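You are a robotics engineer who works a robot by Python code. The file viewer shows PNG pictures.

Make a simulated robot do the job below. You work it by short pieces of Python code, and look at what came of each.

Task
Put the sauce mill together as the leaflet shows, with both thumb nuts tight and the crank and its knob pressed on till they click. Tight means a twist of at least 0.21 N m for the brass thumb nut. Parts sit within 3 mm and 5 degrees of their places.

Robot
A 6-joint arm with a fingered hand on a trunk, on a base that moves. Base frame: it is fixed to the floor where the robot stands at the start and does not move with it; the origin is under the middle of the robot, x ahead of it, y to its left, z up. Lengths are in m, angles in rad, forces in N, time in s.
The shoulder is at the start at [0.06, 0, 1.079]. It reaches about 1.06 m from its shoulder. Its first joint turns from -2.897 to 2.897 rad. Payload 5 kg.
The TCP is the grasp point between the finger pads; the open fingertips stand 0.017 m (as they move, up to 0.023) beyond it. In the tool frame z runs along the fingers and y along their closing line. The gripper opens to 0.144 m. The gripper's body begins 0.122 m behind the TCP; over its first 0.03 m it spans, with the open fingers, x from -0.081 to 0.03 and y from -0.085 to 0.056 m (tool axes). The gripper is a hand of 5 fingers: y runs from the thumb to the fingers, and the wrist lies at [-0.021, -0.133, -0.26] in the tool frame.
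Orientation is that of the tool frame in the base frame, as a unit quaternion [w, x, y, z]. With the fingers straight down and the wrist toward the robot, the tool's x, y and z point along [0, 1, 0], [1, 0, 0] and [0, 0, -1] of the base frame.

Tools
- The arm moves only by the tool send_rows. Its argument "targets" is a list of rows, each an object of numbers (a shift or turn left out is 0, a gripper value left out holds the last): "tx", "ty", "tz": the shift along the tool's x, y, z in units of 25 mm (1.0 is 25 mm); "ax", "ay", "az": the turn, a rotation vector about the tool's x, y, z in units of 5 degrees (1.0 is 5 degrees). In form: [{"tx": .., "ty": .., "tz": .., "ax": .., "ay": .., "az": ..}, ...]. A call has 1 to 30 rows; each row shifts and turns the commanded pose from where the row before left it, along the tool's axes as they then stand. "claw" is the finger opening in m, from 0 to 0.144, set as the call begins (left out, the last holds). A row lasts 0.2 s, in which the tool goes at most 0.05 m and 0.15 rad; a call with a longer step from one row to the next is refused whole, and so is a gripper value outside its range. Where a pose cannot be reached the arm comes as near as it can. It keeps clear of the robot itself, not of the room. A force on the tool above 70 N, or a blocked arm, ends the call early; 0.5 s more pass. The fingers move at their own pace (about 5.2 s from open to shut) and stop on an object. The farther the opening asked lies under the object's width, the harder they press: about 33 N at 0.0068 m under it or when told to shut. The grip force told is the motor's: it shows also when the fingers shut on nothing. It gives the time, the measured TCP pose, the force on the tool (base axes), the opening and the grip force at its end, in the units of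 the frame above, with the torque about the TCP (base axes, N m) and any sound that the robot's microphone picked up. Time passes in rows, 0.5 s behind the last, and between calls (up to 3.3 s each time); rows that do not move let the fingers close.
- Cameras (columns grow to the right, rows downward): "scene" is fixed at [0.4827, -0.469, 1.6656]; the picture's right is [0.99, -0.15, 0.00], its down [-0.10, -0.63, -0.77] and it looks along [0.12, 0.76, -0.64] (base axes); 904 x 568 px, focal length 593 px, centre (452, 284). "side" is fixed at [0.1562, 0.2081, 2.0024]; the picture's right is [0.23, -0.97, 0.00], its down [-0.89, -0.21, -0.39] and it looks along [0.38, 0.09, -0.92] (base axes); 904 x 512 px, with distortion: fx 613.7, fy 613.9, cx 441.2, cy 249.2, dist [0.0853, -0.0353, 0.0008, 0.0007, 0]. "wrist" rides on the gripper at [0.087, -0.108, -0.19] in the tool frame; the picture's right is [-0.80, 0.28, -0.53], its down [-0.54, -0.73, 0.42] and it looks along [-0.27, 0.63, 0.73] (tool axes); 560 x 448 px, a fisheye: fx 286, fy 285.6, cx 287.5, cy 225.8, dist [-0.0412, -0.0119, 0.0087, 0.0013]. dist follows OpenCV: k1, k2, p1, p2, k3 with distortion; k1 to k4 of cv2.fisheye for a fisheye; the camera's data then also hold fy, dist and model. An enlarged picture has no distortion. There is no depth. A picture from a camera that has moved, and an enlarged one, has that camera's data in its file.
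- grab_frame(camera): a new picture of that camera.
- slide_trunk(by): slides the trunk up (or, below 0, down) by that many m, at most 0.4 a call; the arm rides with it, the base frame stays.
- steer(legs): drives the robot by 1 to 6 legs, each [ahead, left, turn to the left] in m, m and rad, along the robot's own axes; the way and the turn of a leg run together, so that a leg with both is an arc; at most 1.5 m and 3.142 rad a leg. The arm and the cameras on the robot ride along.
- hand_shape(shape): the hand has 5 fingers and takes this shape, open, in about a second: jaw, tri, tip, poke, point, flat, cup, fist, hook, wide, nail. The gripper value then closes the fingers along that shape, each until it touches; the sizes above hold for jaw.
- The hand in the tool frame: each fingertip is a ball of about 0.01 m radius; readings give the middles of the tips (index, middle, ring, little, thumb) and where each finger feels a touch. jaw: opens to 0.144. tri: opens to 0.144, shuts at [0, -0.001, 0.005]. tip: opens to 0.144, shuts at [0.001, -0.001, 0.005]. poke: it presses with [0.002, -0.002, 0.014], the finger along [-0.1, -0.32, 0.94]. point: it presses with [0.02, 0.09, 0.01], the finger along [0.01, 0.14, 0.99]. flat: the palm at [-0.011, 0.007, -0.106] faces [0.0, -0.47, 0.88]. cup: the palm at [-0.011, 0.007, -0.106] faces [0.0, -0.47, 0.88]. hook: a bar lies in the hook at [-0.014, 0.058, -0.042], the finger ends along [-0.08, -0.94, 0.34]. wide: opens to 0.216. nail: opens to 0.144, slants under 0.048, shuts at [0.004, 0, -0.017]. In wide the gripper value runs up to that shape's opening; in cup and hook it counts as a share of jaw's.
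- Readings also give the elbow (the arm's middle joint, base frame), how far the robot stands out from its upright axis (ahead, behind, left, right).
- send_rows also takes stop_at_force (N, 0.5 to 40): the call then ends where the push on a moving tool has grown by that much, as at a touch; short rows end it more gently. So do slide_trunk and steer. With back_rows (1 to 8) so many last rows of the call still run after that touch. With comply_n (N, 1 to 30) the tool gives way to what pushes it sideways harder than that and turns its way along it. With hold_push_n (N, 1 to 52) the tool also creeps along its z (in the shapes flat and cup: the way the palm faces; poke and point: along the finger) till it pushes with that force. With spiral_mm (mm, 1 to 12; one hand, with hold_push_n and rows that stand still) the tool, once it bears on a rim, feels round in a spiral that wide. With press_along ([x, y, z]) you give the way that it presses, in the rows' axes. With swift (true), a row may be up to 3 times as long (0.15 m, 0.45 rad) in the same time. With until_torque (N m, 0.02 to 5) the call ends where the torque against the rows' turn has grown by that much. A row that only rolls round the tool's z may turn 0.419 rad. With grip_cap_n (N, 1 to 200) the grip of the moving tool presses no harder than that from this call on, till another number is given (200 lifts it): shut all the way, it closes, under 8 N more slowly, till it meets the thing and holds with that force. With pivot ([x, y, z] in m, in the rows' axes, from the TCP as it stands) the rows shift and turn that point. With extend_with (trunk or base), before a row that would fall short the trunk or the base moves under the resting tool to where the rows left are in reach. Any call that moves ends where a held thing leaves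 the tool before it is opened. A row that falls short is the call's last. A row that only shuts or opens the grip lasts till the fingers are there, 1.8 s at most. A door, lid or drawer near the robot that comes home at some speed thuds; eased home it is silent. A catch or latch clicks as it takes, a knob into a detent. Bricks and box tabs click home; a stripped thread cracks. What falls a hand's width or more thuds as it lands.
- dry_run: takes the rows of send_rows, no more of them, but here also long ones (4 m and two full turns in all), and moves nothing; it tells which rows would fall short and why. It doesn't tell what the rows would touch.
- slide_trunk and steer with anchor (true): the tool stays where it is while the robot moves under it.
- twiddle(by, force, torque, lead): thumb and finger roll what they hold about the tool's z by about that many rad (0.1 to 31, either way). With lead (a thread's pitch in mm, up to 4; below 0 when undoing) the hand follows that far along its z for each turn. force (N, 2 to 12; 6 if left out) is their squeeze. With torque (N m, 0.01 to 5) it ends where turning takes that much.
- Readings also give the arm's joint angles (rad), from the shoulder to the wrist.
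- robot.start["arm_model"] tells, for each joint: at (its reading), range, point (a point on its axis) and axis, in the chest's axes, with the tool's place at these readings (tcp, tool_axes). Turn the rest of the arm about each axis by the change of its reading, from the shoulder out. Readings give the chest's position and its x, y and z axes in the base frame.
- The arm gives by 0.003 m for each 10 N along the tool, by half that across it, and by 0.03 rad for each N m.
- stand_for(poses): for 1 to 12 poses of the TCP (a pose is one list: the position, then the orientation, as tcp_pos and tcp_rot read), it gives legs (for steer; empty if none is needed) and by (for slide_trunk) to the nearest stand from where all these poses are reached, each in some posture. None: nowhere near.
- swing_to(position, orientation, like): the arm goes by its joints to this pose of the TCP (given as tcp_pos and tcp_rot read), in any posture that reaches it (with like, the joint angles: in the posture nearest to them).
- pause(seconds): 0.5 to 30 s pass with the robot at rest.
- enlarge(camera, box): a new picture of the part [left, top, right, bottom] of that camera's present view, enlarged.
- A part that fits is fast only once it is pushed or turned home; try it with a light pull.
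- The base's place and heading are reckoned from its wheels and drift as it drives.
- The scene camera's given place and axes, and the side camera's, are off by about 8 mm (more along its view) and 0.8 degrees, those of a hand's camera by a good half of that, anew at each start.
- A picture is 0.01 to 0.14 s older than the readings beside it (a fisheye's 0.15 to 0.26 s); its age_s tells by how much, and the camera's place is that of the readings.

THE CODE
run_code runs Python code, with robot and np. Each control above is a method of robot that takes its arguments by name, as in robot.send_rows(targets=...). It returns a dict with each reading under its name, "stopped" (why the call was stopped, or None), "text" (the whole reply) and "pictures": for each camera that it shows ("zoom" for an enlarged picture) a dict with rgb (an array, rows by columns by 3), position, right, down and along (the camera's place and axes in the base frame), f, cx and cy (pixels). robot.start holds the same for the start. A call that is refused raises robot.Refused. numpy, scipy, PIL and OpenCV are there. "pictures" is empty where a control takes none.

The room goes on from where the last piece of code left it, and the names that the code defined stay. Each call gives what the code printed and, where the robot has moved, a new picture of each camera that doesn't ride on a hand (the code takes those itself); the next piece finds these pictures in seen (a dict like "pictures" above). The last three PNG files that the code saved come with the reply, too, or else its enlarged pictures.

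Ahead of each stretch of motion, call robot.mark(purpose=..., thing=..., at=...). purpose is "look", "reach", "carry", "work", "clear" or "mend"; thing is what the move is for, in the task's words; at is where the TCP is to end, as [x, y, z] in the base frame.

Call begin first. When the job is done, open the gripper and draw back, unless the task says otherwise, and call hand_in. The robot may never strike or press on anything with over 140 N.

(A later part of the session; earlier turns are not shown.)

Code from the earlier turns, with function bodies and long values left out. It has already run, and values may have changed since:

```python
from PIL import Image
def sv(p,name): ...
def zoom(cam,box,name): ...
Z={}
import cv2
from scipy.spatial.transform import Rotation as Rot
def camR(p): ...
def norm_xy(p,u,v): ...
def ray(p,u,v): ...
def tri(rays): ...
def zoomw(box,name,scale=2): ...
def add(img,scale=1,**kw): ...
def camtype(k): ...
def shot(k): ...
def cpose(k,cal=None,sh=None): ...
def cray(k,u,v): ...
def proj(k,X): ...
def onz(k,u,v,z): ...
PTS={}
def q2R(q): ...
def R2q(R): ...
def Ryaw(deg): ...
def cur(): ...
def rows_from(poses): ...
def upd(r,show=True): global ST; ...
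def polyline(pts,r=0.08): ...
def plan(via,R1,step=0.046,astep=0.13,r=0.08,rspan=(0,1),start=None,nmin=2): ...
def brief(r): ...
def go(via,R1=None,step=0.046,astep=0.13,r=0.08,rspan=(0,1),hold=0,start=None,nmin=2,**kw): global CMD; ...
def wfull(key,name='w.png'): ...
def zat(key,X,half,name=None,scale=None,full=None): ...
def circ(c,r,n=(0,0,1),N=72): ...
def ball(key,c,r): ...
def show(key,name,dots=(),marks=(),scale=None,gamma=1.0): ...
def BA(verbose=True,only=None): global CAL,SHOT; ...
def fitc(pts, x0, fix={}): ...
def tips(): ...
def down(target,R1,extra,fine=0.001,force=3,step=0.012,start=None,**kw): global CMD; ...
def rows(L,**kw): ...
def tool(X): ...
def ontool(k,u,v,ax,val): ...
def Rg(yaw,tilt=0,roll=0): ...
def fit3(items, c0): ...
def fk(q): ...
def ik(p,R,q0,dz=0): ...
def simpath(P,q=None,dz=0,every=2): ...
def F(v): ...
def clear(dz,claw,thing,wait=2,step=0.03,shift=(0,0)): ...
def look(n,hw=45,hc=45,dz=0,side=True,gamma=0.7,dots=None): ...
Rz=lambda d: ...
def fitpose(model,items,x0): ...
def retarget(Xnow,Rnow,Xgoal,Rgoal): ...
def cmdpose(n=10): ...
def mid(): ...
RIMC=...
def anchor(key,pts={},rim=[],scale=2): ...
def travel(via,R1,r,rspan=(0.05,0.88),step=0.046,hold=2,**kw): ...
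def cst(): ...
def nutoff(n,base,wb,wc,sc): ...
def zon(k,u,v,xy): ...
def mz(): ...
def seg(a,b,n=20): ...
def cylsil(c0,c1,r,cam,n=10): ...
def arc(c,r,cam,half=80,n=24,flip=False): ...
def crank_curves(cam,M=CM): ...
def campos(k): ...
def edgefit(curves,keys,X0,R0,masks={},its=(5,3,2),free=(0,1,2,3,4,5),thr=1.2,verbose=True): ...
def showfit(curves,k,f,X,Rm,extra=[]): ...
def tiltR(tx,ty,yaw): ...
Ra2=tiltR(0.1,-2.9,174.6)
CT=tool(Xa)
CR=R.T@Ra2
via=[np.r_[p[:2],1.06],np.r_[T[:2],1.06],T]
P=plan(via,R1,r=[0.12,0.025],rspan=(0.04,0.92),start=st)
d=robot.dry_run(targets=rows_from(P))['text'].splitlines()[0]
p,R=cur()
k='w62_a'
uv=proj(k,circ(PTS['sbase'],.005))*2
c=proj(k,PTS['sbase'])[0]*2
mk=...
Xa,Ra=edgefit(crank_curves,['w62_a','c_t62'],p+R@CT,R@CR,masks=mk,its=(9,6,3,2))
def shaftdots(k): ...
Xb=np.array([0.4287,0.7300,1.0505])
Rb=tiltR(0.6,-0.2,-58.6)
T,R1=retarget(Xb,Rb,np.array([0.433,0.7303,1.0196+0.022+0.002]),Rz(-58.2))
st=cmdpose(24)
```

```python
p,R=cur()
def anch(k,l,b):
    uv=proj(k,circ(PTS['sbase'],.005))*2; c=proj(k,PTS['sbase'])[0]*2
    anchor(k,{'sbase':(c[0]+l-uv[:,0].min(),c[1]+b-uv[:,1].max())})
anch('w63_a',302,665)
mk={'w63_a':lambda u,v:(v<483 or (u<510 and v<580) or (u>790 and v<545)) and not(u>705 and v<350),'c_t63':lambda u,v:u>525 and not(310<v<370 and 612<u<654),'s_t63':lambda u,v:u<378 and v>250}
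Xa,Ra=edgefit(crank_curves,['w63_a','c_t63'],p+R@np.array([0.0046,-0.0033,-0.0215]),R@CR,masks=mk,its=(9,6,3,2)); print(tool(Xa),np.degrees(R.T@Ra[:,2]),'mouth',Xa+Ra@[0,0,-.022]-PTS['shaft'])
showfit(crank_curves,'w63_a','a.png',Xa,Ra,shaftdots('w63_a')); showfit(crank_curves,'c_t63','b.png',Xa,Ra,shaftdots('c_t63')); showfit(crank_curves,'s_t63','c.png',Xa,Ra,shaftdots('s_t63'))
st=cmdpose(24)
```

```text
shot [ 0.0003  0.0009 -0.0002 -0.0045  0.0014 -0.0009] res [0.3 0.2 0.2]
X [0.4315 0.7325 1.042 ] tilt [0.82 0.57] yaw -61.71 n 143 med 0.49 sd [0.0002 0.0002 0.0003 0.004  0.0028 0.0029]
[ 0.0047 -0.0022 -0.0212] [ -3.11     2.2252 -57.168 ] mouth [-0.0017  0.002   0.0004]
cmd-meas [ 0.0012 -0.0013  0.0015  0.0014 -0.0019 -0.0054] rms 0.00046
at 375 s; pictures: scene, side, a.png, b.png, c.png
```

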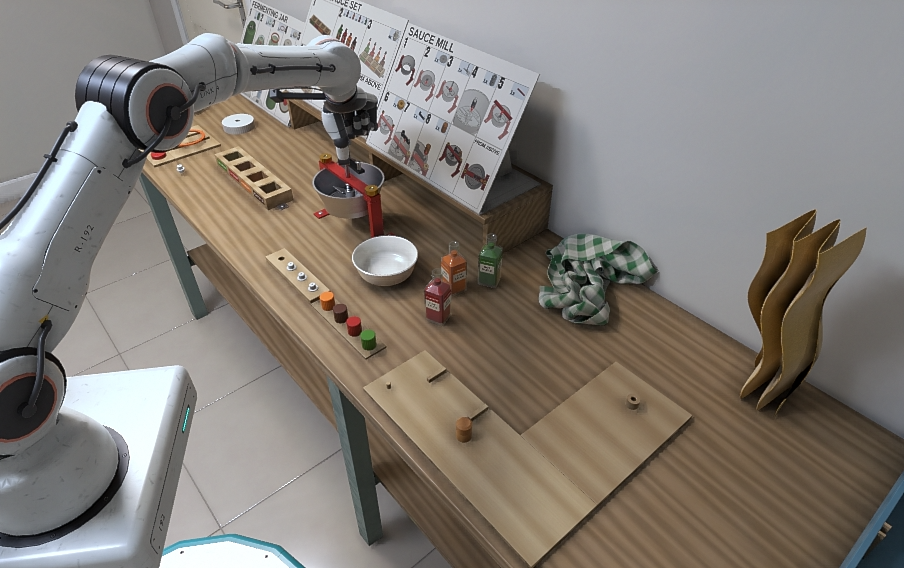

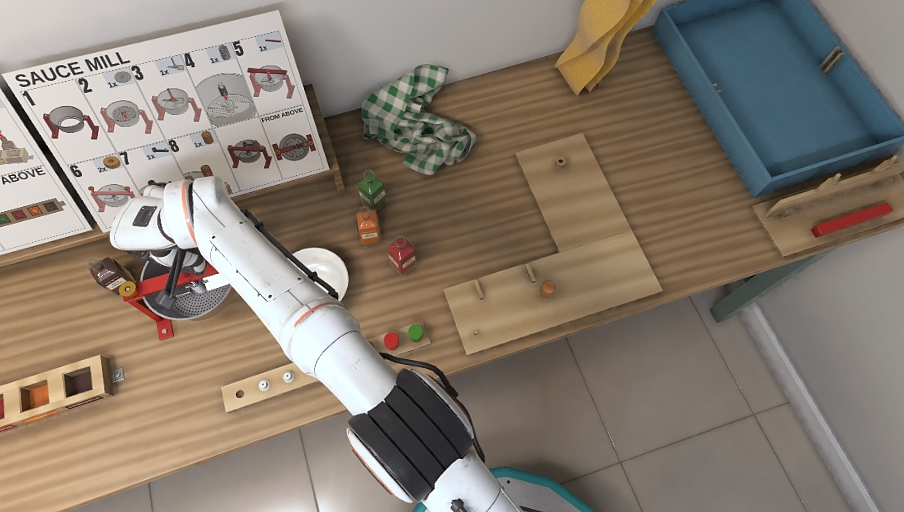

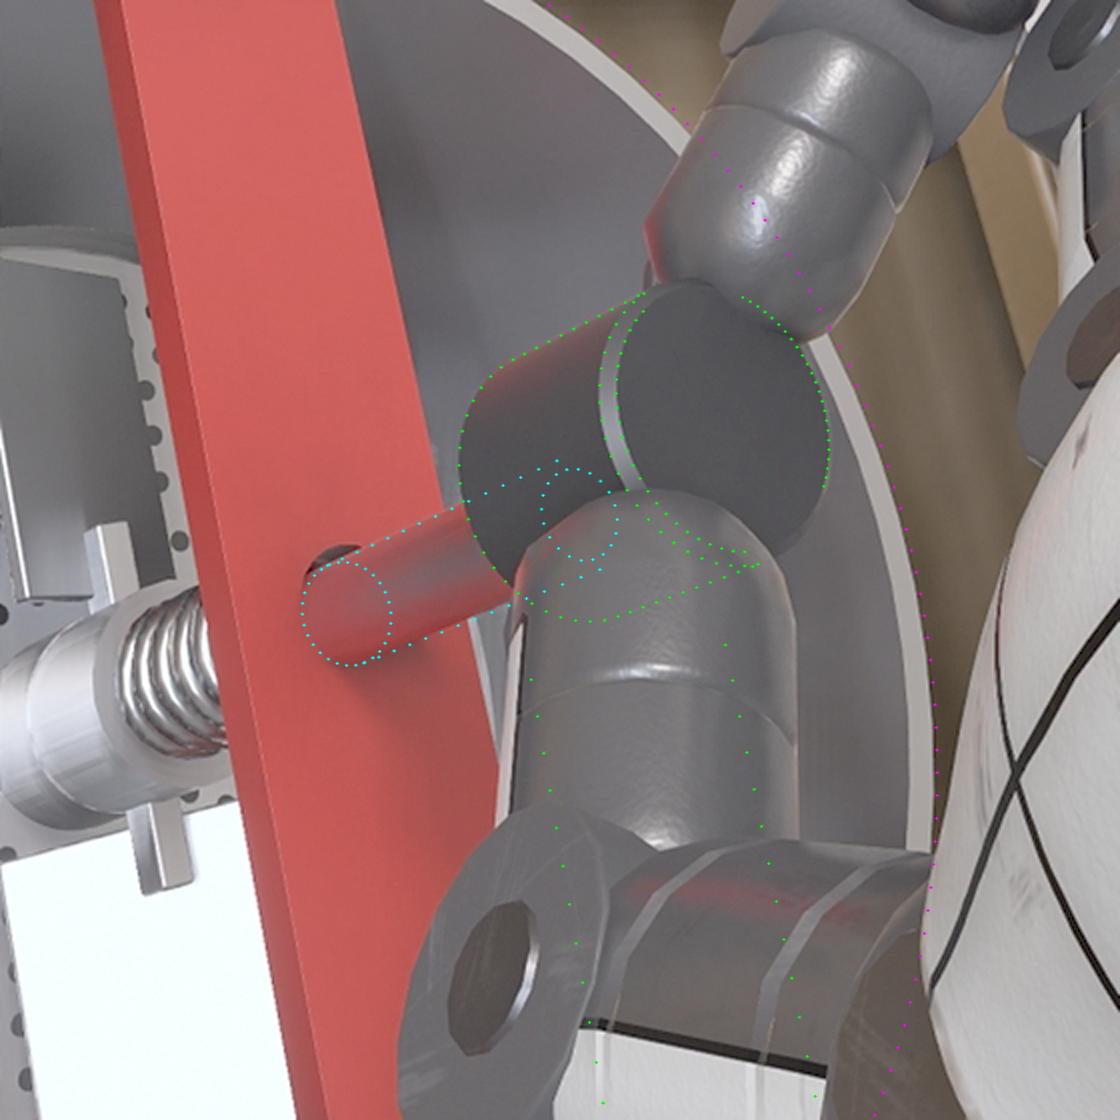

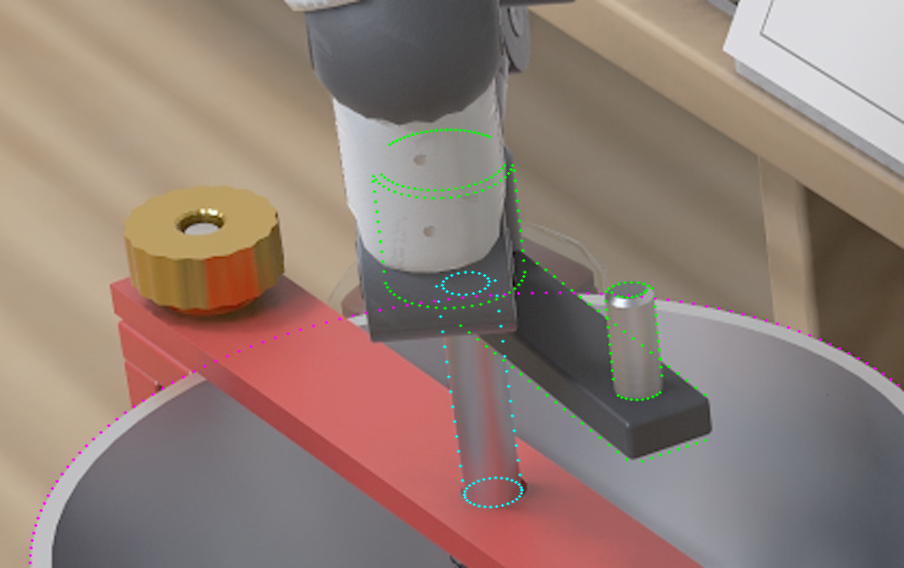

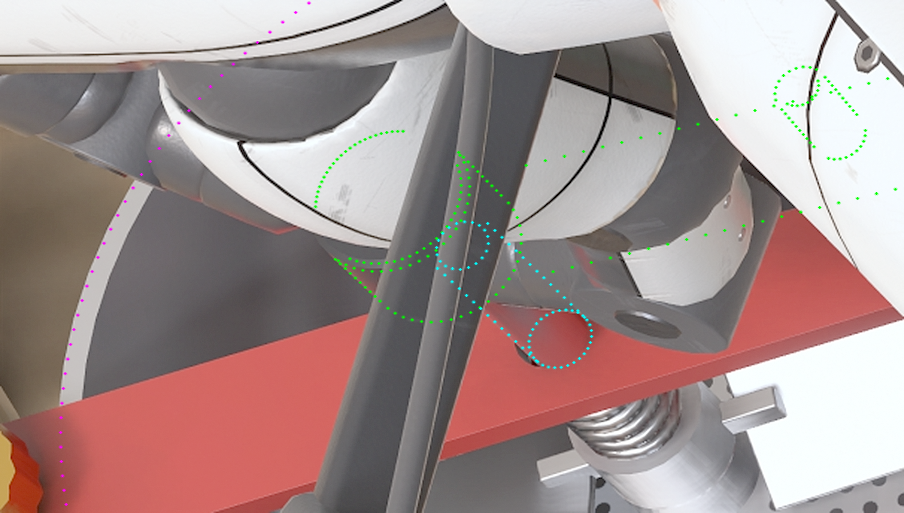

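```python
p,R=cur()
Rb=tiltR(0.4,0.4,-61.5); Mo=Xa+Rb@[0,0,-.022]
T,R1=retarget(Mo,Rb,Mo+[0.0011,-0.0012,0.0002],Rz(-58.4))
P=plan([T],R1,step=0.001,astep=0.03,nmin=2)
P+=[(T-[0,0,z],R1) for z in (0.0003,0.001,0.002,0.0035,0.005,0.007,0.009,0.011,0.013,0.015,0.017,0.019)]
r=rows(rows_from(P),stop_at_force=6); print('down',cur()[0]-p)
look(64,hw=55,hc=35,dz=-0.02,side=False)
```

```text
t 378.4 stopped None pos [0.4403 0.7333 1.0066] yaw 88.33 zax [0.0505 0.0332] F [0.1, -1.1, 3.6] M [-0.03, -0.01, -0.01] w 0.0161 gf 19.6
  idx [0.0052, 0.0175, -0.016] thumb [0.0049, -0.022, -0.0171] q [-0.993, 0.902, 0.0, 1.005, 0.297, 0.78, -1.073] chest [0.0002, 0.0021, 1.173]
  > touch: [[0.005, 0.0103, -0.0153], -, -, -, [0.0045, -0.0151, -0.0148]]
  > joints allow a turn about the tool's z of: [0.349, -0.349]
  > heard: snap
down [ 0.003  -0.0015 -0.0145]
at 378 s; pictures: scene, side, a.png, b.png
```

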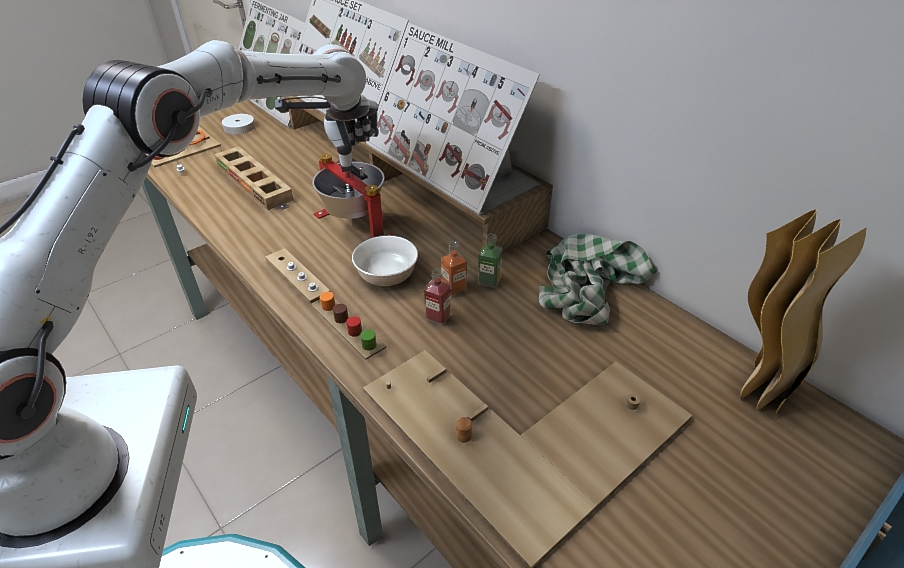

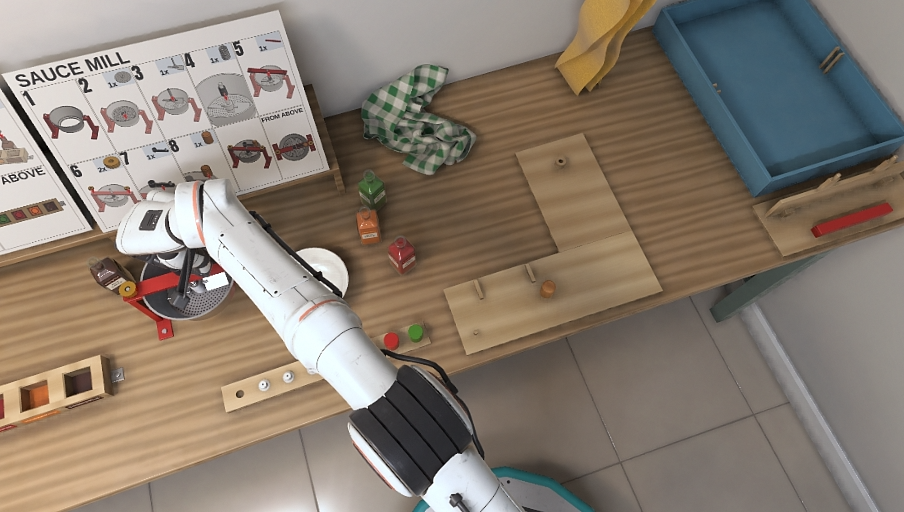

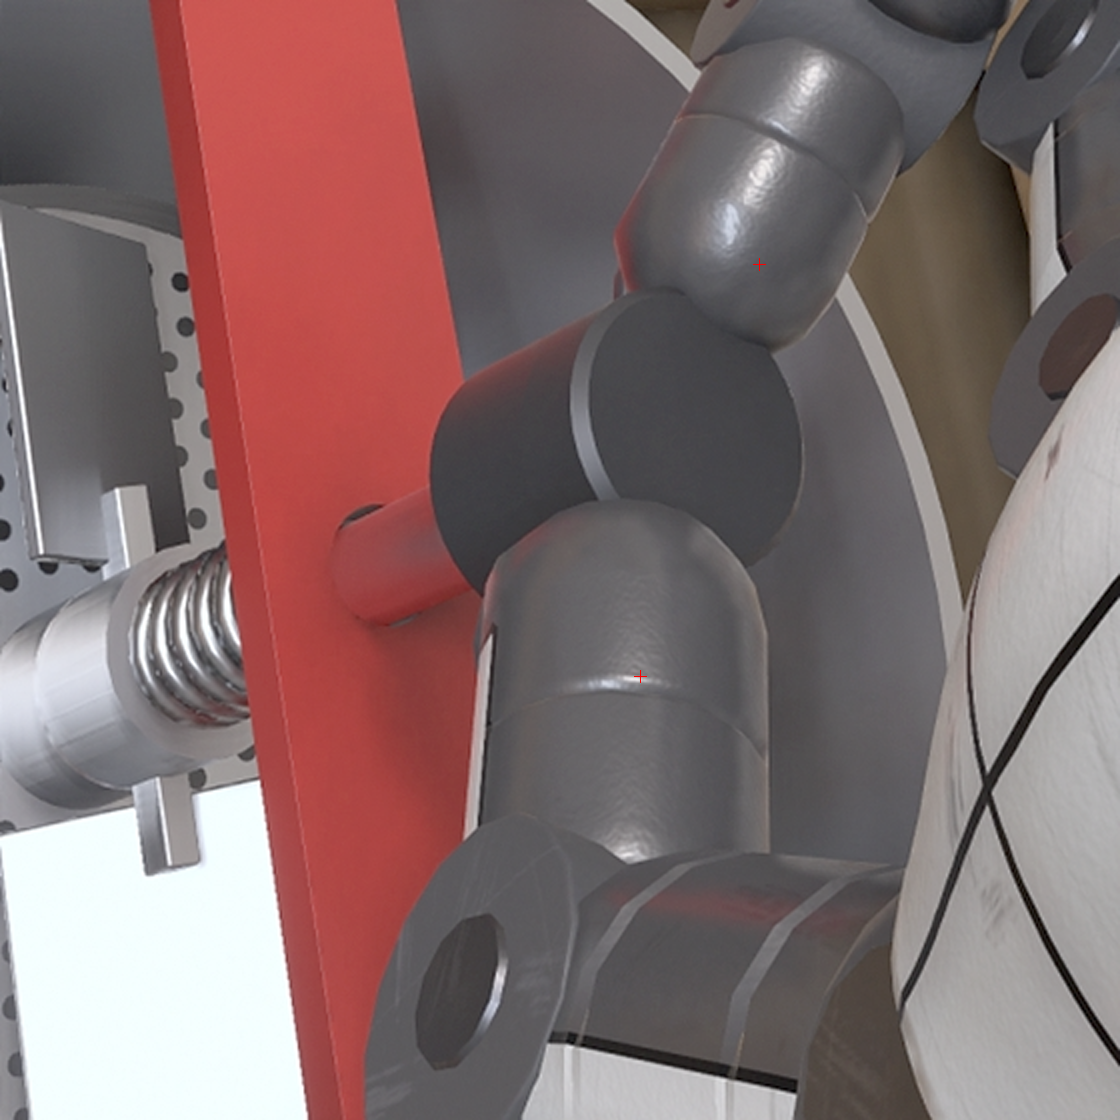

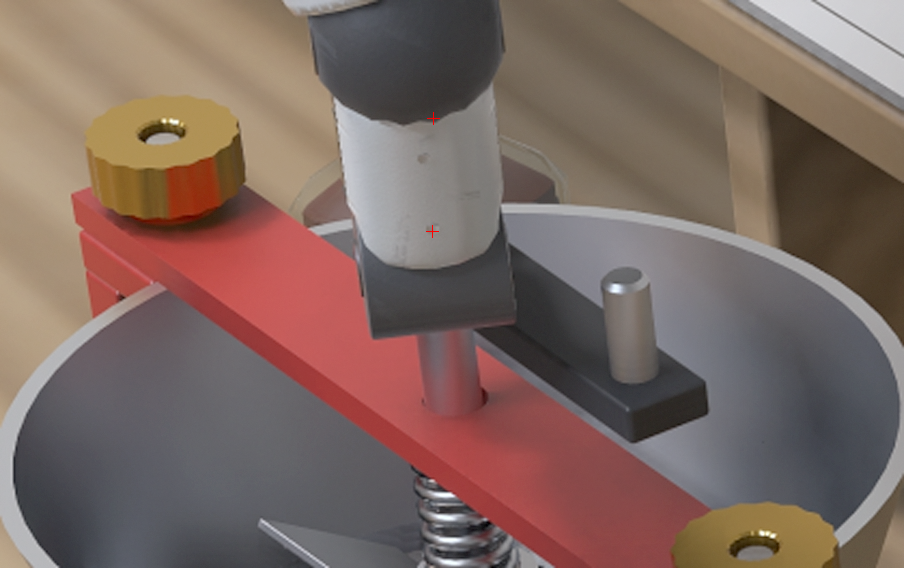

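```python
p,R=cur(); st=cmdpose(24)
def rot_pic(n): zat(n,np.array([0.44,0.72,0.97]),32)
rot_pic('c_p0')
robot.mark(purpose='work',thing='crank',at=F(p))
up=p[2]+0.003-st[0][2]; print('up',up)
P=[(p+[0,0,z],R) for z in np.linspace(0,up,6)]
r=rows(rows_from(P)+[{'tx':0.}]*2,stop_at_force=10); print(cur()[0]-p)
rot_pic('c_p1')
im=np.hstack([Z[k]['rgb'][:,230:700] for k in('c_p0','c_p1')]); im=(255*(im/255.)**0.6).astype(np.uint8)
Image.fromarray(cv2.resize(im,None,fx=1.6,fy=1.6,interpolation=cv2.INTER_CUBIC)).save('c.png')
```

```text
cmd-meas [-0.0007 -0.0008 -0.0027  0.0002 -0.0002 -0.0051] rms 0.00045
up 0.0057389454976009
t 380.3 stopped None pos [0.4394 0.7322 1.0073] yaw 88.33 zax [0.0505 0.0332] F [-0.4, 0.0, -3.4] M [0.05, 0.02, -0.02] w 0.0155 gf 19.4
  idx [0.0052, 0.0175, -0.016] thumb [0.0049, -0.022, -0.0171] q [-0.991, 0.899, 0.0, 1.007, 0.293, 0.784, -1.073] chest [0.0005, 0.0027, 1.1729]
  > mean force: [0.16, -0.46, -3.17]
  > touch: [[0.0047, 0.0108, -0.0149], -, -, -, [0.0052, -0.0145, -0.0172]]
  > joints allow a turn about the tool's z of: [0.349, -0.349]
[-0.0009 -0.0011  0.0007]
at 380 s; pictures: scene, side, c.png
```

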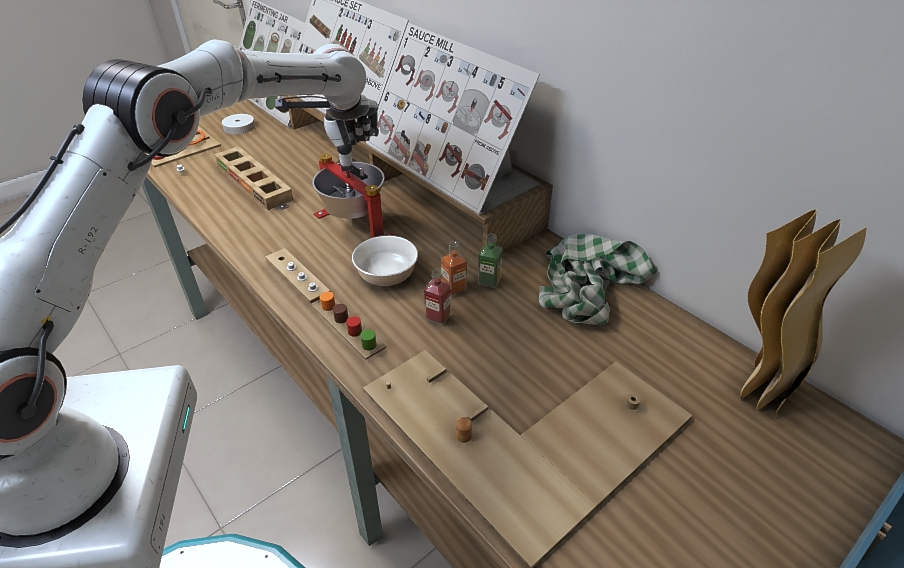

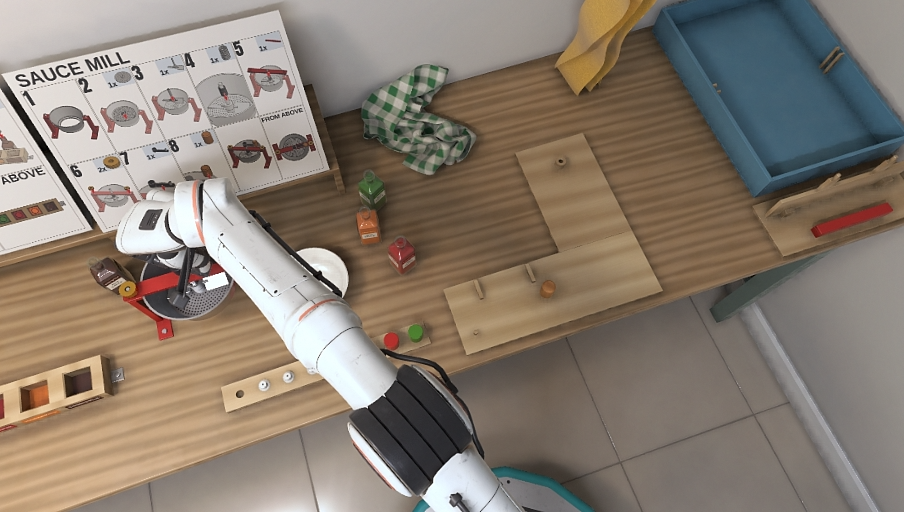

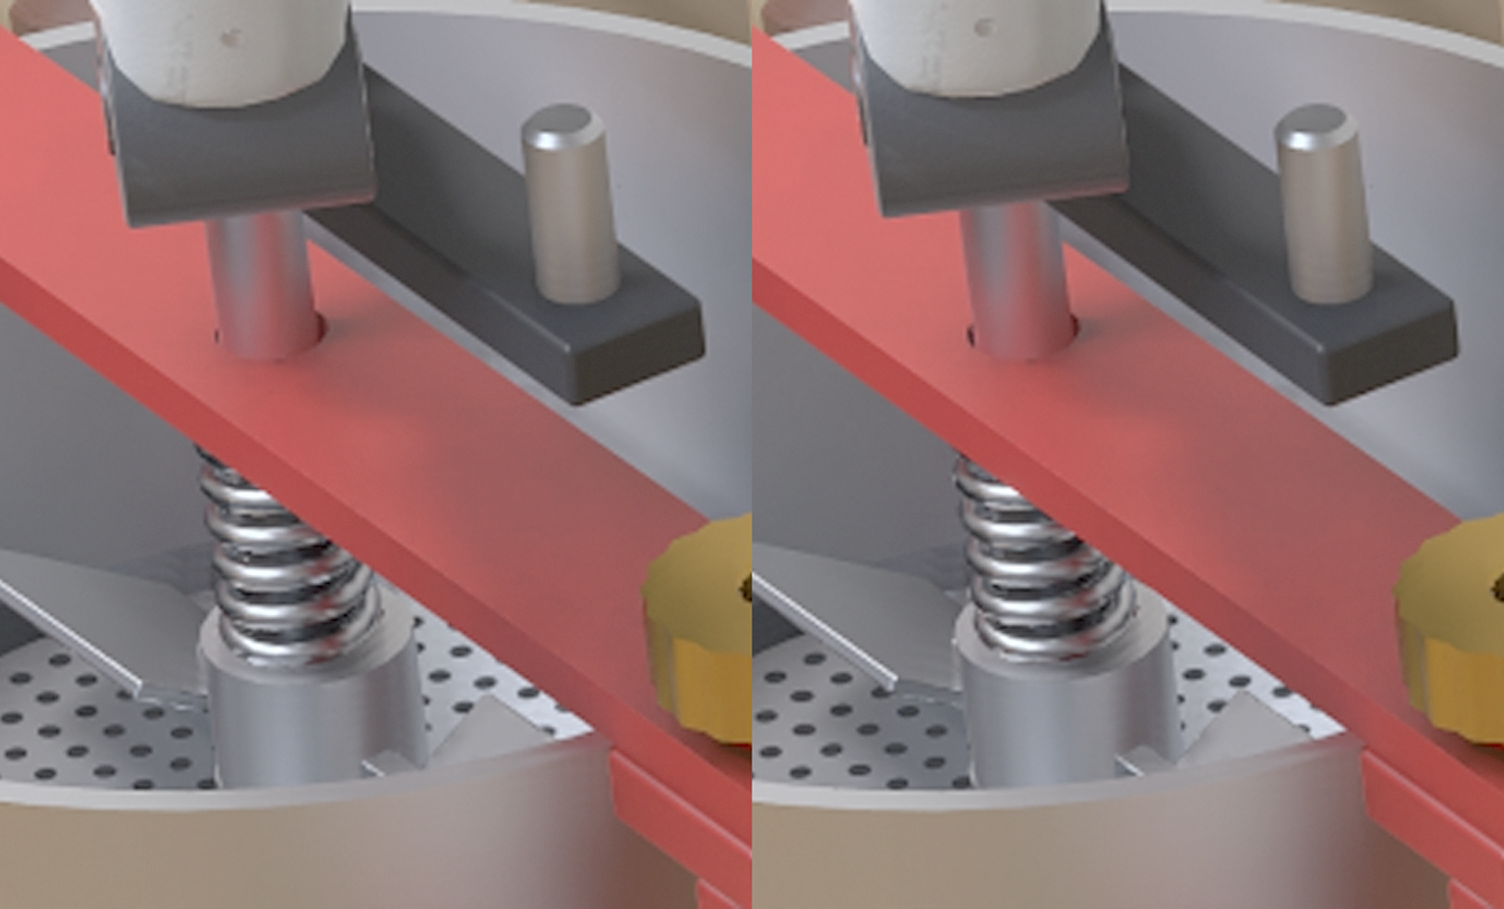

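```python
p,R=cur()
anch('w64_a',333,622)
mk={'w64_a':lambda u,v:(v<493 or (u<480 and v<590) or (u>760 and v<555)) and not(u>680 and v<360),'c_t64':lambda u,v:u>522 and not(295<v<355 and 607<u<650)}
Xa,Ra=edgefit(crank_curves,['w64_a','c_t64'],[0.4335,0.7308,1.0272],Rz(-58),masks=mk,its=(9,6,3,2)); print('mouth',Xa+Ra@[0,0,-.022]-PTS['shaft'],'pin',Xa+Ra@[.0638,0,.0034])
showfit(crank_curves,'c_t64','b.png',Xa,Ra,shaftdots('c_t64'))
zat('c_kn',PTS['knob']-[0,0,.015],35); zat('s_kn',PTS['knob']-[0,0,.015],35)
im=np.vstack([Z['c_kn']['rgb'],Z['s_kn']['rgb']]); Image.fromarray((255*(im/255.)**0.7).astype(np.uint8)).save('a.png')
print(proj('c_kn',PTS['knob']),proj('s_kn',PTS['knob']))
```

```text
shot [ 0.0012  0.0005 -0.     -0.0021  0.0053 -0.0016] res [-0.1  0.5  0.2]
X [0.433  0.7304 1.0277] tilt [0.2  0.26] yaw -58.78 n 136 med 0.52 sd [0.0001 0.0002 0.0003 0.0038 0.0028 0.0028]
mouth [-0.0001  0.0001 -0.0139] pin [0.466  0.6759 1.0313]
[[451.4526 211.5814]] [[466.8583 219.1883]]
at 380 s; pictures: b.png, a.png
```

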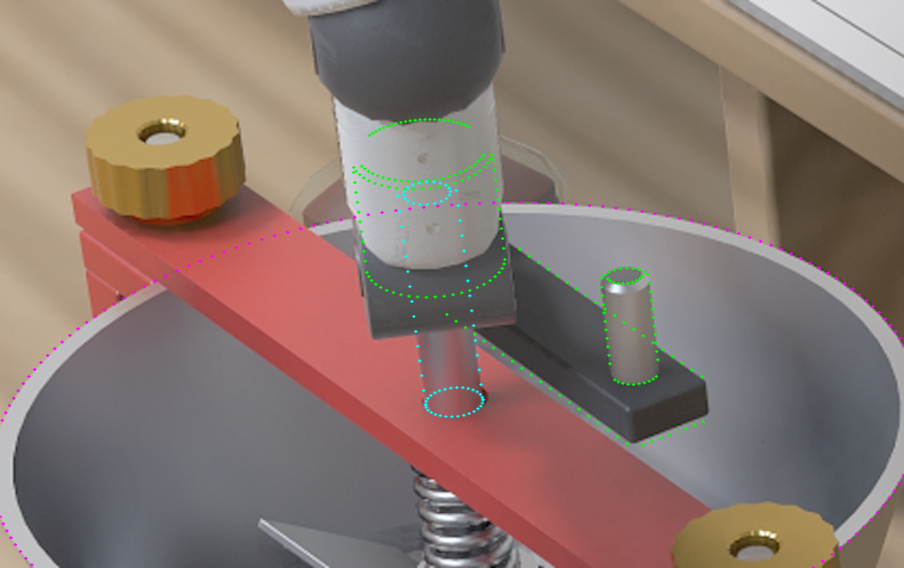

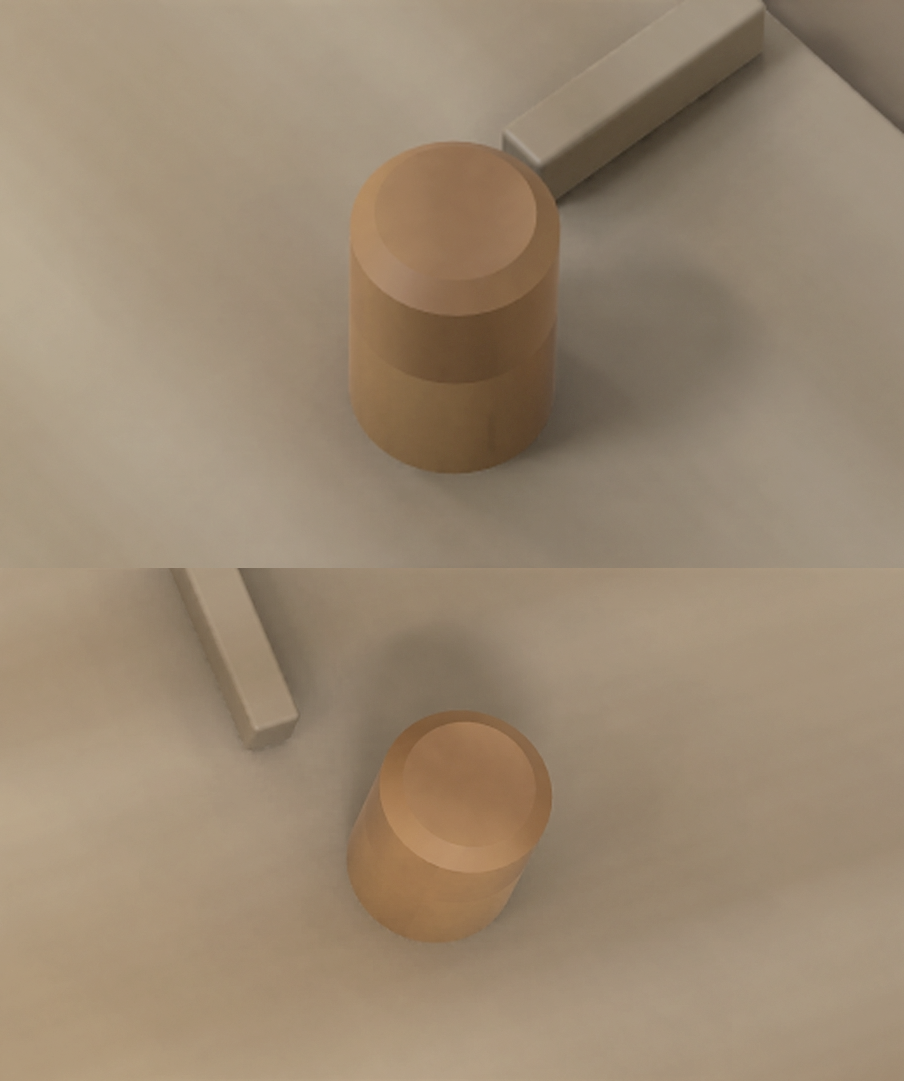

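```python
KM=dict(r=0.0128,rt=0.0098,h=0.036,c=0.003)
def knob_curves(cam):
    A=np.array; M=KM
    return [arc(A([0,0,0.]),M['rt'],cam,80),arc(A([0,0,-M['c']]),M['r'],cam,80),arc(A([0,0,-M['c']]),M['r'],cam,120,8)[[0,1]],arc(A([0,0,0.]),M['rt'],cam,25,10,flip=True),arc(A([0,0,-M['h']]),M['r'],cam,85)]+cylsil(A([0,0,-.005]),A([0,0,-.033]),M['r'],cam,14)
K,e=tri([cray('c_kn',455,210),cray('s_kn',469,784-568)]); print(K,e)
print(fitc([('c_kn',[(350,228),(560,232),(455,316),(380,292),(530,292)],1),('s_kn',[(380,218),(552,230),(470,304),(460,143)],1)],[*K[:2],K[2]-.003,.0128]))
print(fitc([('c_kn',[(453,473),(385,452),(525,450)],1),('s_kn',[(435,374),(375,352),(490,355)],1)],[*K[:2],.85,.0128],fix={3:0.0128}))
Xk,Rk=edgefit(knob_curves,['c_kn','s_kn'],K,np.eye(3),free=(0,1,2,3,4))
showfit(knob_curves,'c_kn','b.png',Xk,Rk)
p,R=cur(); KT=np.array([0.004,-0.0017,-0.030])
R1=Rg(40); T=K-R1@KT+[0,0,0.012]
P=plan([np.r_[p[:2],1.06],np.r_[T[:2],1.06],T],R1,r=[0.02,0.12],rspan=(0.1,0.9),start=(p+[0,0,.035],R)); q=simpath(P,dz=0.095,every=3)
R2=Rg(58); T2=np.array([0.466,0.6759,1.0313+.036+.008])-R2@KT; print(T2)
P=plan([np.r_[T[:2],1.07],np.r_[T2[:2],1.07],T2],R2,r=[0.12,0.02],rspan=(0.1,0.7),start=(T-[0,0,.012],R1)); q=simpath(P,q,dz=0.095,every=2)
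```

```text
[0.5947 0.0945 0.8869] [np.float64(8.490225224244179e-06), np.float64(8.490225224512897e-06)]
(array([0.5948, 0.0943, 0.8833, 0.013 ]), np.float64(0.0002665450777678581))
(array([0.5948, 0.0945, 0.85  , 0.0128]), np.float64(0.00014639359495943575))
X [0.5948 0.0944 0.8861] tilt [ 0.13 -0.11] yaw 0.00 n 206 med 0.73 sd [0.     0.     0.0001 0.0015 0.0013]
0 [0.439 0.732 1.042] [-0.99  0.97  1.04  0.39  0.68 -1.13] 0.0
3 [0.45  0.691 1.06 ] [-0.95  0.85  1.21  0.47  0.66 -1.23] 0.0
6 [0.48  0.568 1.06 ] [-0.8   0.62  1.6   0.7   0.54 -1.44] 0.0
9 [0.513 0.435 1.06 ] [-0.61  0.45  1.88  0.9   0.48 -1.63] 0.0
12 [0.546 0.303 1.06 ] [-0.38  0.34  2.04  0.98  0.51 -1.78] 0.0
15 [0.579 0.171 1.056] [-0.11  0.31  2.09  0.98  0.56 -1.87] 0.0
18 [0.598 0.093 0.96 ] [ 0.03  0.52  2.09  1.41  0.48 -2.28] 0.0
21 [0.599 0.093 0.878] [ 0.03  0.73  2.04  1.76  0.5  -2.66] 0.0
22 [0.599 0.093 0.869] [ 0.03  0.75  2.03  1.78  0.51 -2.69] 0.0
[0.4703 0.6752 1.0453]
0 [0.599 0.093 0.857] [ 0.03  0.78  2.02  1.82  0.52 -2.74] 0.0
2 [0.599 0.093 0.883] [ 0.03  0.72  2.05  1.74  0.5  -2.64] 0.0
4 [0.599 0.093 0.944] [ 0.03  0.56  2.09  1.49  0.48 -2.36] 0.0
6 [0.594 0.112 1.027] [-0.    0.37  2.09  1.07  0.53 -1.95] 0.0
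8 [0.579 0.183 1.068] [-0.15  0.28  2.09  0.92  0.51 -1.7 ] 0.0
10 [0.56  0.268 1.07 ] [-0.33  0.3   2.07  0.91  0.44 -1.55] 0.0
12 [0.541 0.353 1.07 ] [-0.5   0.35  2.    0.83  0.38 -1.34] 0.0
14 [0.523 0.438 1.07 ] [-0.65  0.42  1.88  0.66  0.35 -1.09] 0.0
16 [0.504 0.523 1.07 ] [-0.79  0.52  1.72  0.39  0.34 -0.72] 0.0
18 [0.485 0.608 1.07 ] [-0.91  0.65  1.51  0.08  0.4  -0.35] 0.0
20 [0.472 0.667 1.068] [-0.98  0.76  1.33 -0.07  0.47 -0.18] 0.0
22 [0.47  0.675 1.045] [-0.99  0.81  1.31 -0.08  0.44 -0.16] 0.0
at 380 s; pictures: b.png
```

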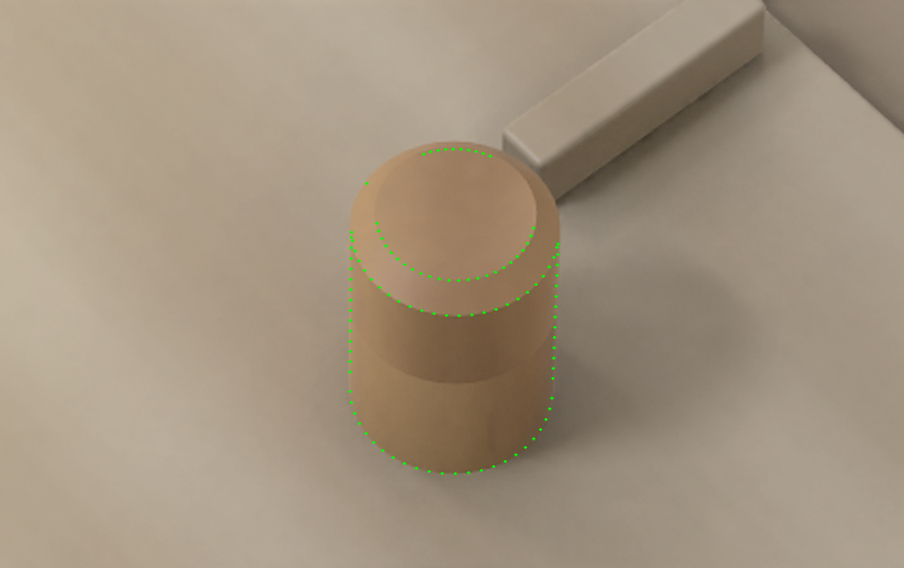

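```python
KM.update(r=0.013,rt=0.010); K=np.array([0.5948,0.0944,0.8861])
r=clear(0.035,0.042,'crank',wait=2,step=0.02)
R1=Rg(40); T=K-R1@KT+[0,0,0.008]
robot.mark(purpose='reach',thing='knob',at=F(T))
p=cur()[0]; st=cmdpose(20)
via=[np.r_[p[:2],1.062],np.r_[T[:2],1.062],T]
P=plan(via,R1,r=[0.02,0.12],rspan=(0.1,0.85),start=st)
d=robot.dry_run(targets=rows_from(P))['text'].splitlines()[0]; print(len(P),d); assert d.startswith('every')
r=go(via,R1,r=[0.02,0.12],rspan=(0.1,0.85),start=st,hold=2)
look(65,hw=55,hc=50,dz=-0.005,side=False)
zat('c_cr2',np.array([0.45,0.703,1.015]),35); zat('s_cr2',np.array([0.45,0.703,1.015]),50)
im=np.vstack([Z['c_cr2']['rgb'],Z['s_cr2']['rgb']]); Image.fromarray((255*(im/255.)**0.6).astype(np.uint8)).save('c.png')
```

```text
t 382.6 stopped None pos [0.4395 0.7332 1.044 ] yaw 88.33 zax [0.0505 0.0332] F [0.2, -0.6, 0.2] M [-0.01, 0.01, -0.04] w 0.041 gf 0.0
  idx [0.0024, 0.0306, -0.016] thumb [0.0019, -0.0319, -0.017] q [-0.993, 0.864, 0.0, 0.977, 0.239, 0.85, -1.045] chest [0.0003, 0.0024, 1.1729]
  > joints allow a turn about the tool's z of: [1.571, -0.349]
cmd-meas [ 0.0003 -0.0005  0.0004 -0.0009 -0.0001 -0.0058] rms 0.00043
23 every row is in reach
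t 388.4 stopped None pos [0.5975 0.0947 0.8651] yaw 40.10 zax [ 0.0028 -0.0035] F [-0.1, 0.1, 0.0] M [0.0, -0.01, 0.0] w 0.041 gf 0.0
  idx [0.0024, 0.0306, -0.016] thumb [0.0019, -0.0319, -0.017] q [0.017, 0.515, 0.0, 2.105, 1.445, 0.468, -2.29] chest [0.0016, 0.0005, 1.1745]
  > mean force: [-0.12, -0.01, -0.08]
  > joints allow a turn about the tool's z of: [0.175, -1.571]
  rows 24 err [-0.0012  0.0023  0.001 ]
at 388 s; pictures: scene, side, a.png, b.png, c.png
```

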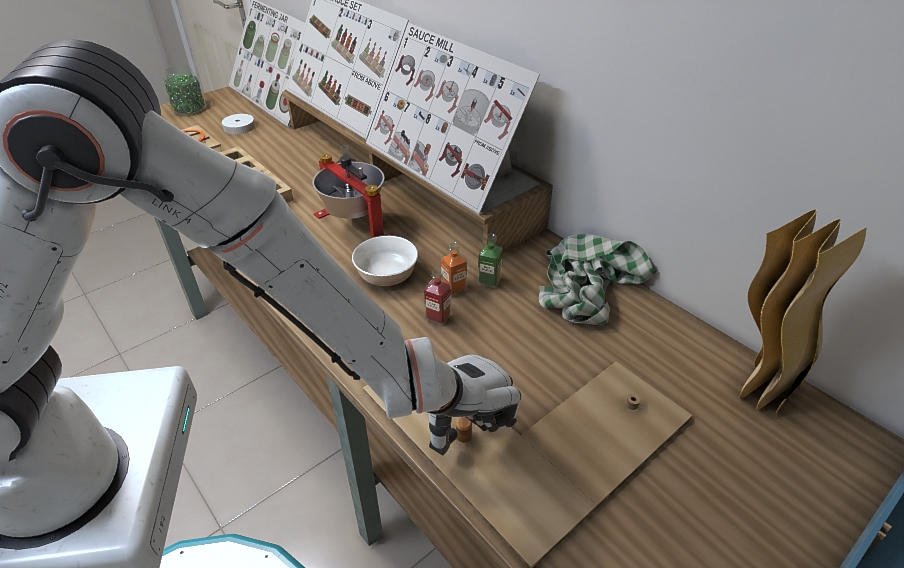

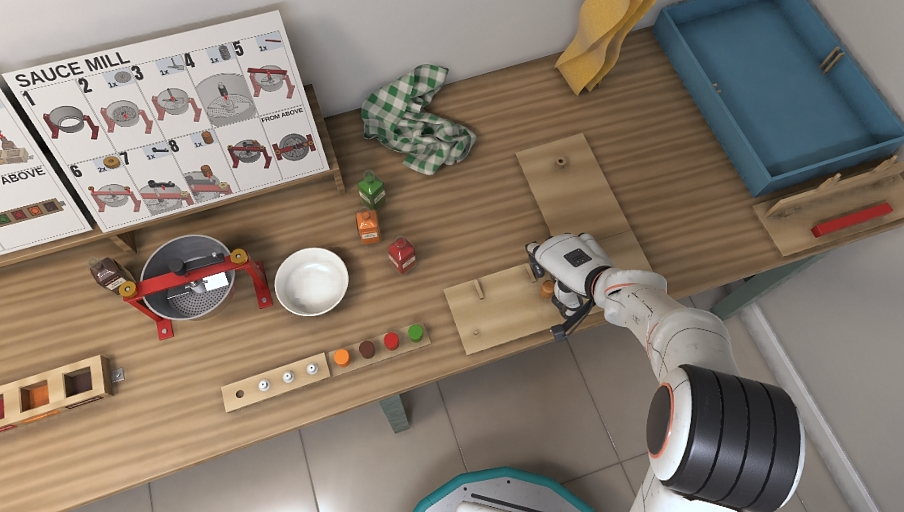

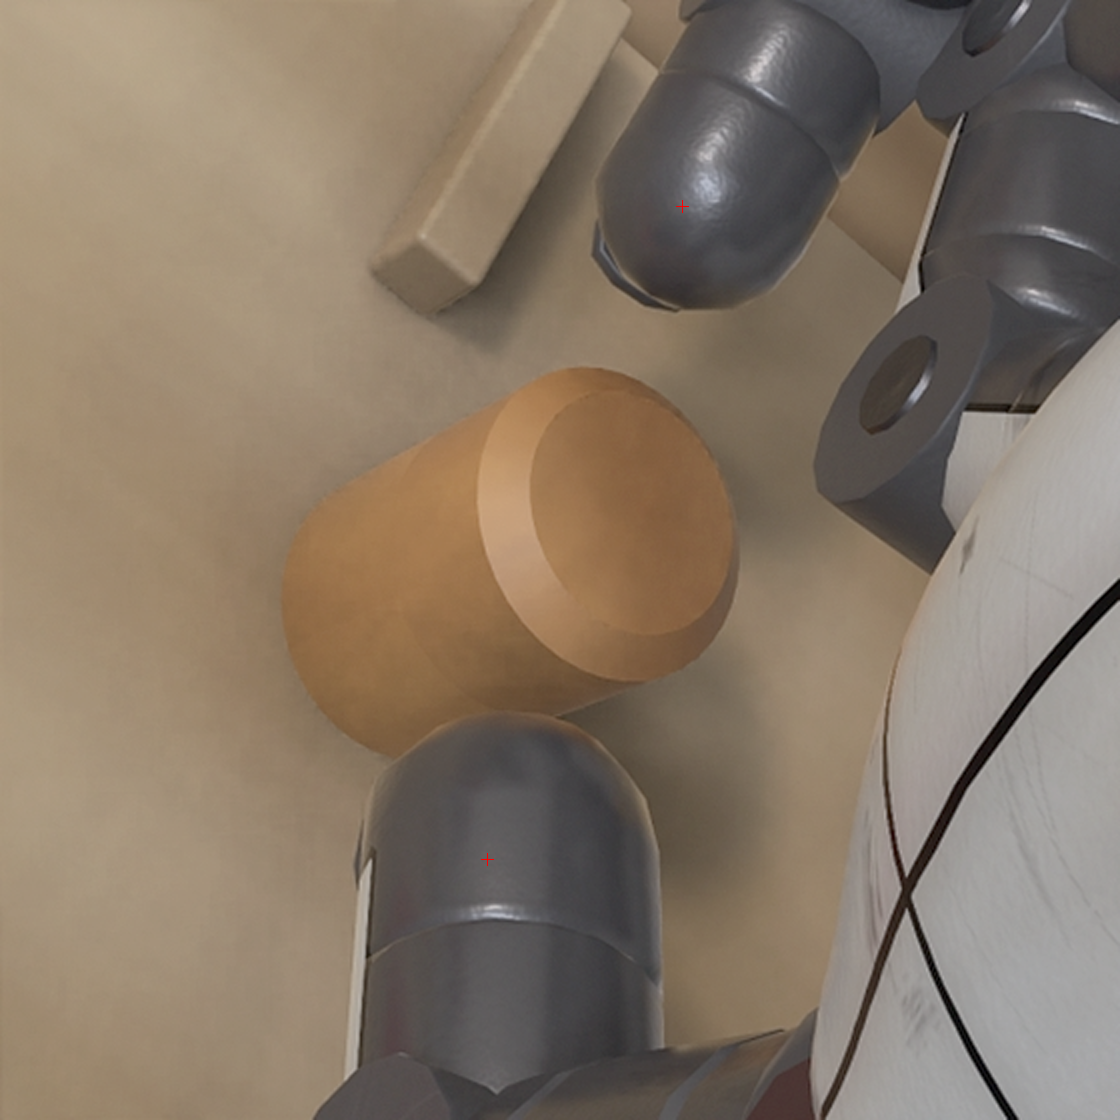

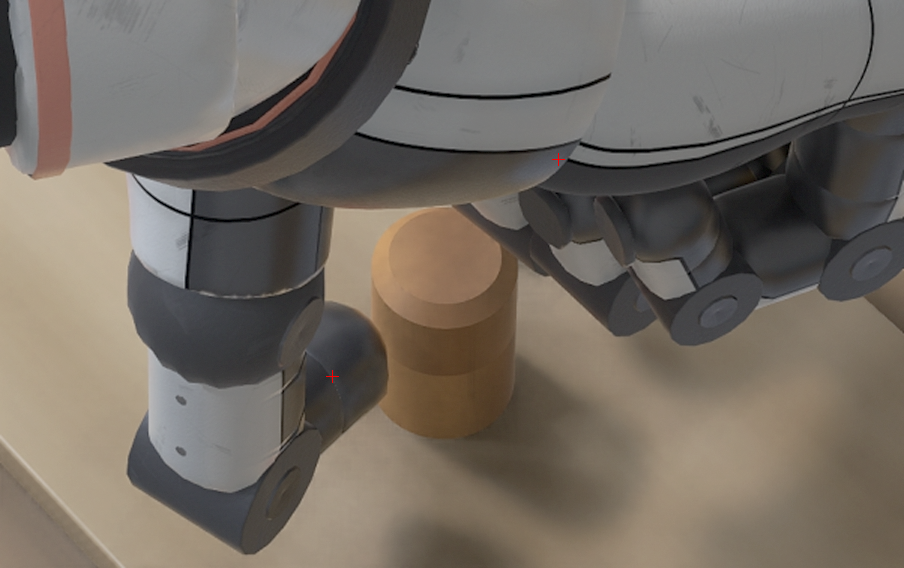

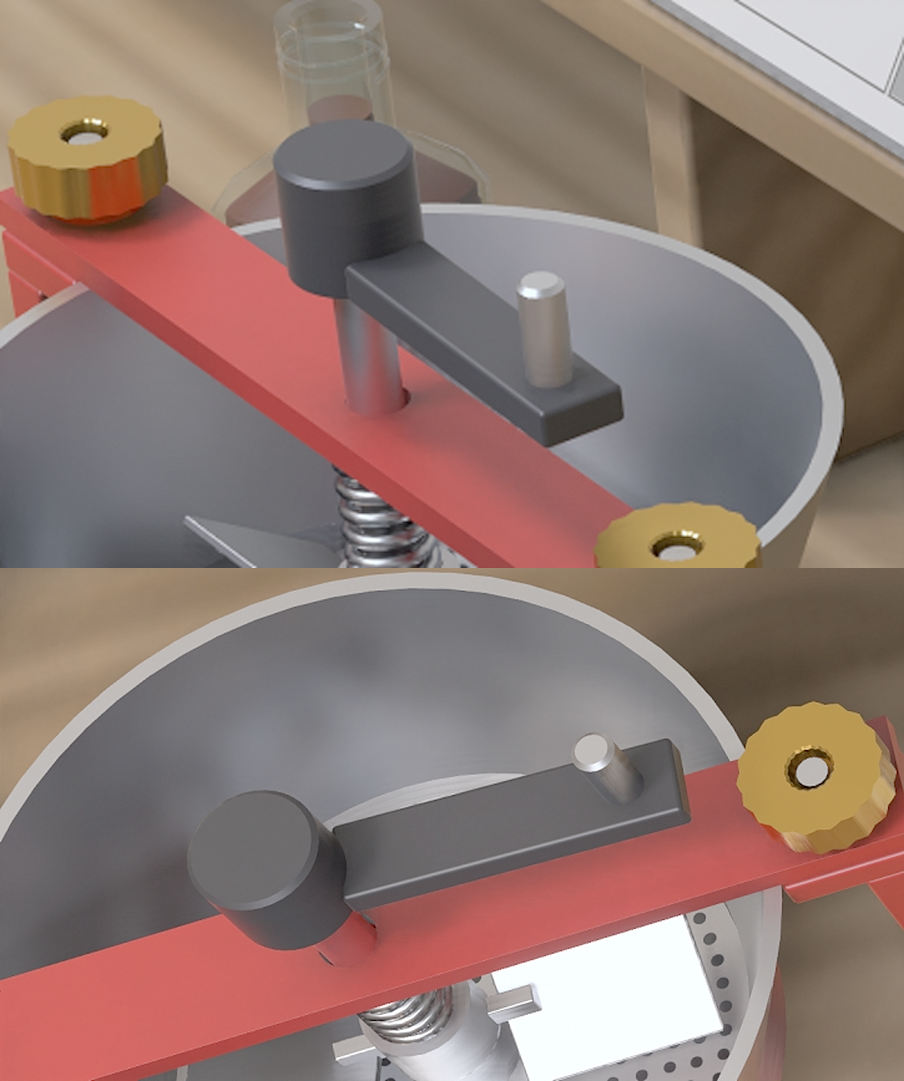

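```python
PIN,e=tri([cray('c_cr2',540,279),cray('s_cr2',591,749-568)]); HUB,e2=tri([cray('c_cr2',343,151),cray('s_cr2',251,848-568)]); print(PIN,e,HUB,e2,np.degrees(np.arctan2(*(PIN-HUB)[1::-1])))
Xc,Rc=edgefit(crank_curves,['c_cr2','s_cr2'],HUB,Rz(-59.5)); print(Xc+Rc@[.0638,0,.0034])
Xw=onz('w65_a',632/2,511/2,K[2]); print(Xw,tool(Xw),tool(K))
Xk,Rk=edgefit(knob_curves,['w65_a'],Xw,np.eye(3),free=(0,1),masks={'w65_a':lambda u,v:v<700}); print(tool(Xk))
st=cmdpose(20)
```

```text
[0.465  0.6756 1.0308] [np.float64(0.00018018438834188166), np.float64(0.00018018438834190755)] [0.4329 0.7314 1.0272] [np.float64(0.0002071292535485959), np.float64(0.00020712925354847376)] -60.13845118805354
X [0.4328 0.7314 1.0272] tilt [-0.36 -0.42] yaw -60.00 n 321 med 0.74 sd [0.     0.0001 0.     0.0016 0.0021 0.0009]
[0.4647 0.6761 1.0304]
[0.5952 0.0941 0.8861] [ 0.0009 -0.0021 -0.021 ] [ 0.0014 -0.0023 -0.021 ]
X [0.5954 0.0941 0.8861] tilt [0. 0.] yaw 0.00 n 87 med 0.22 sd [0. 0.]
[ 0.0008 -0.002  -0.021 ]
cmd-meas [ 0.0011 -0.0025 -0.0002 -0.002   0.0012 -0.0001] rms 0.00041
at 388 s; pictures: scene, side
```

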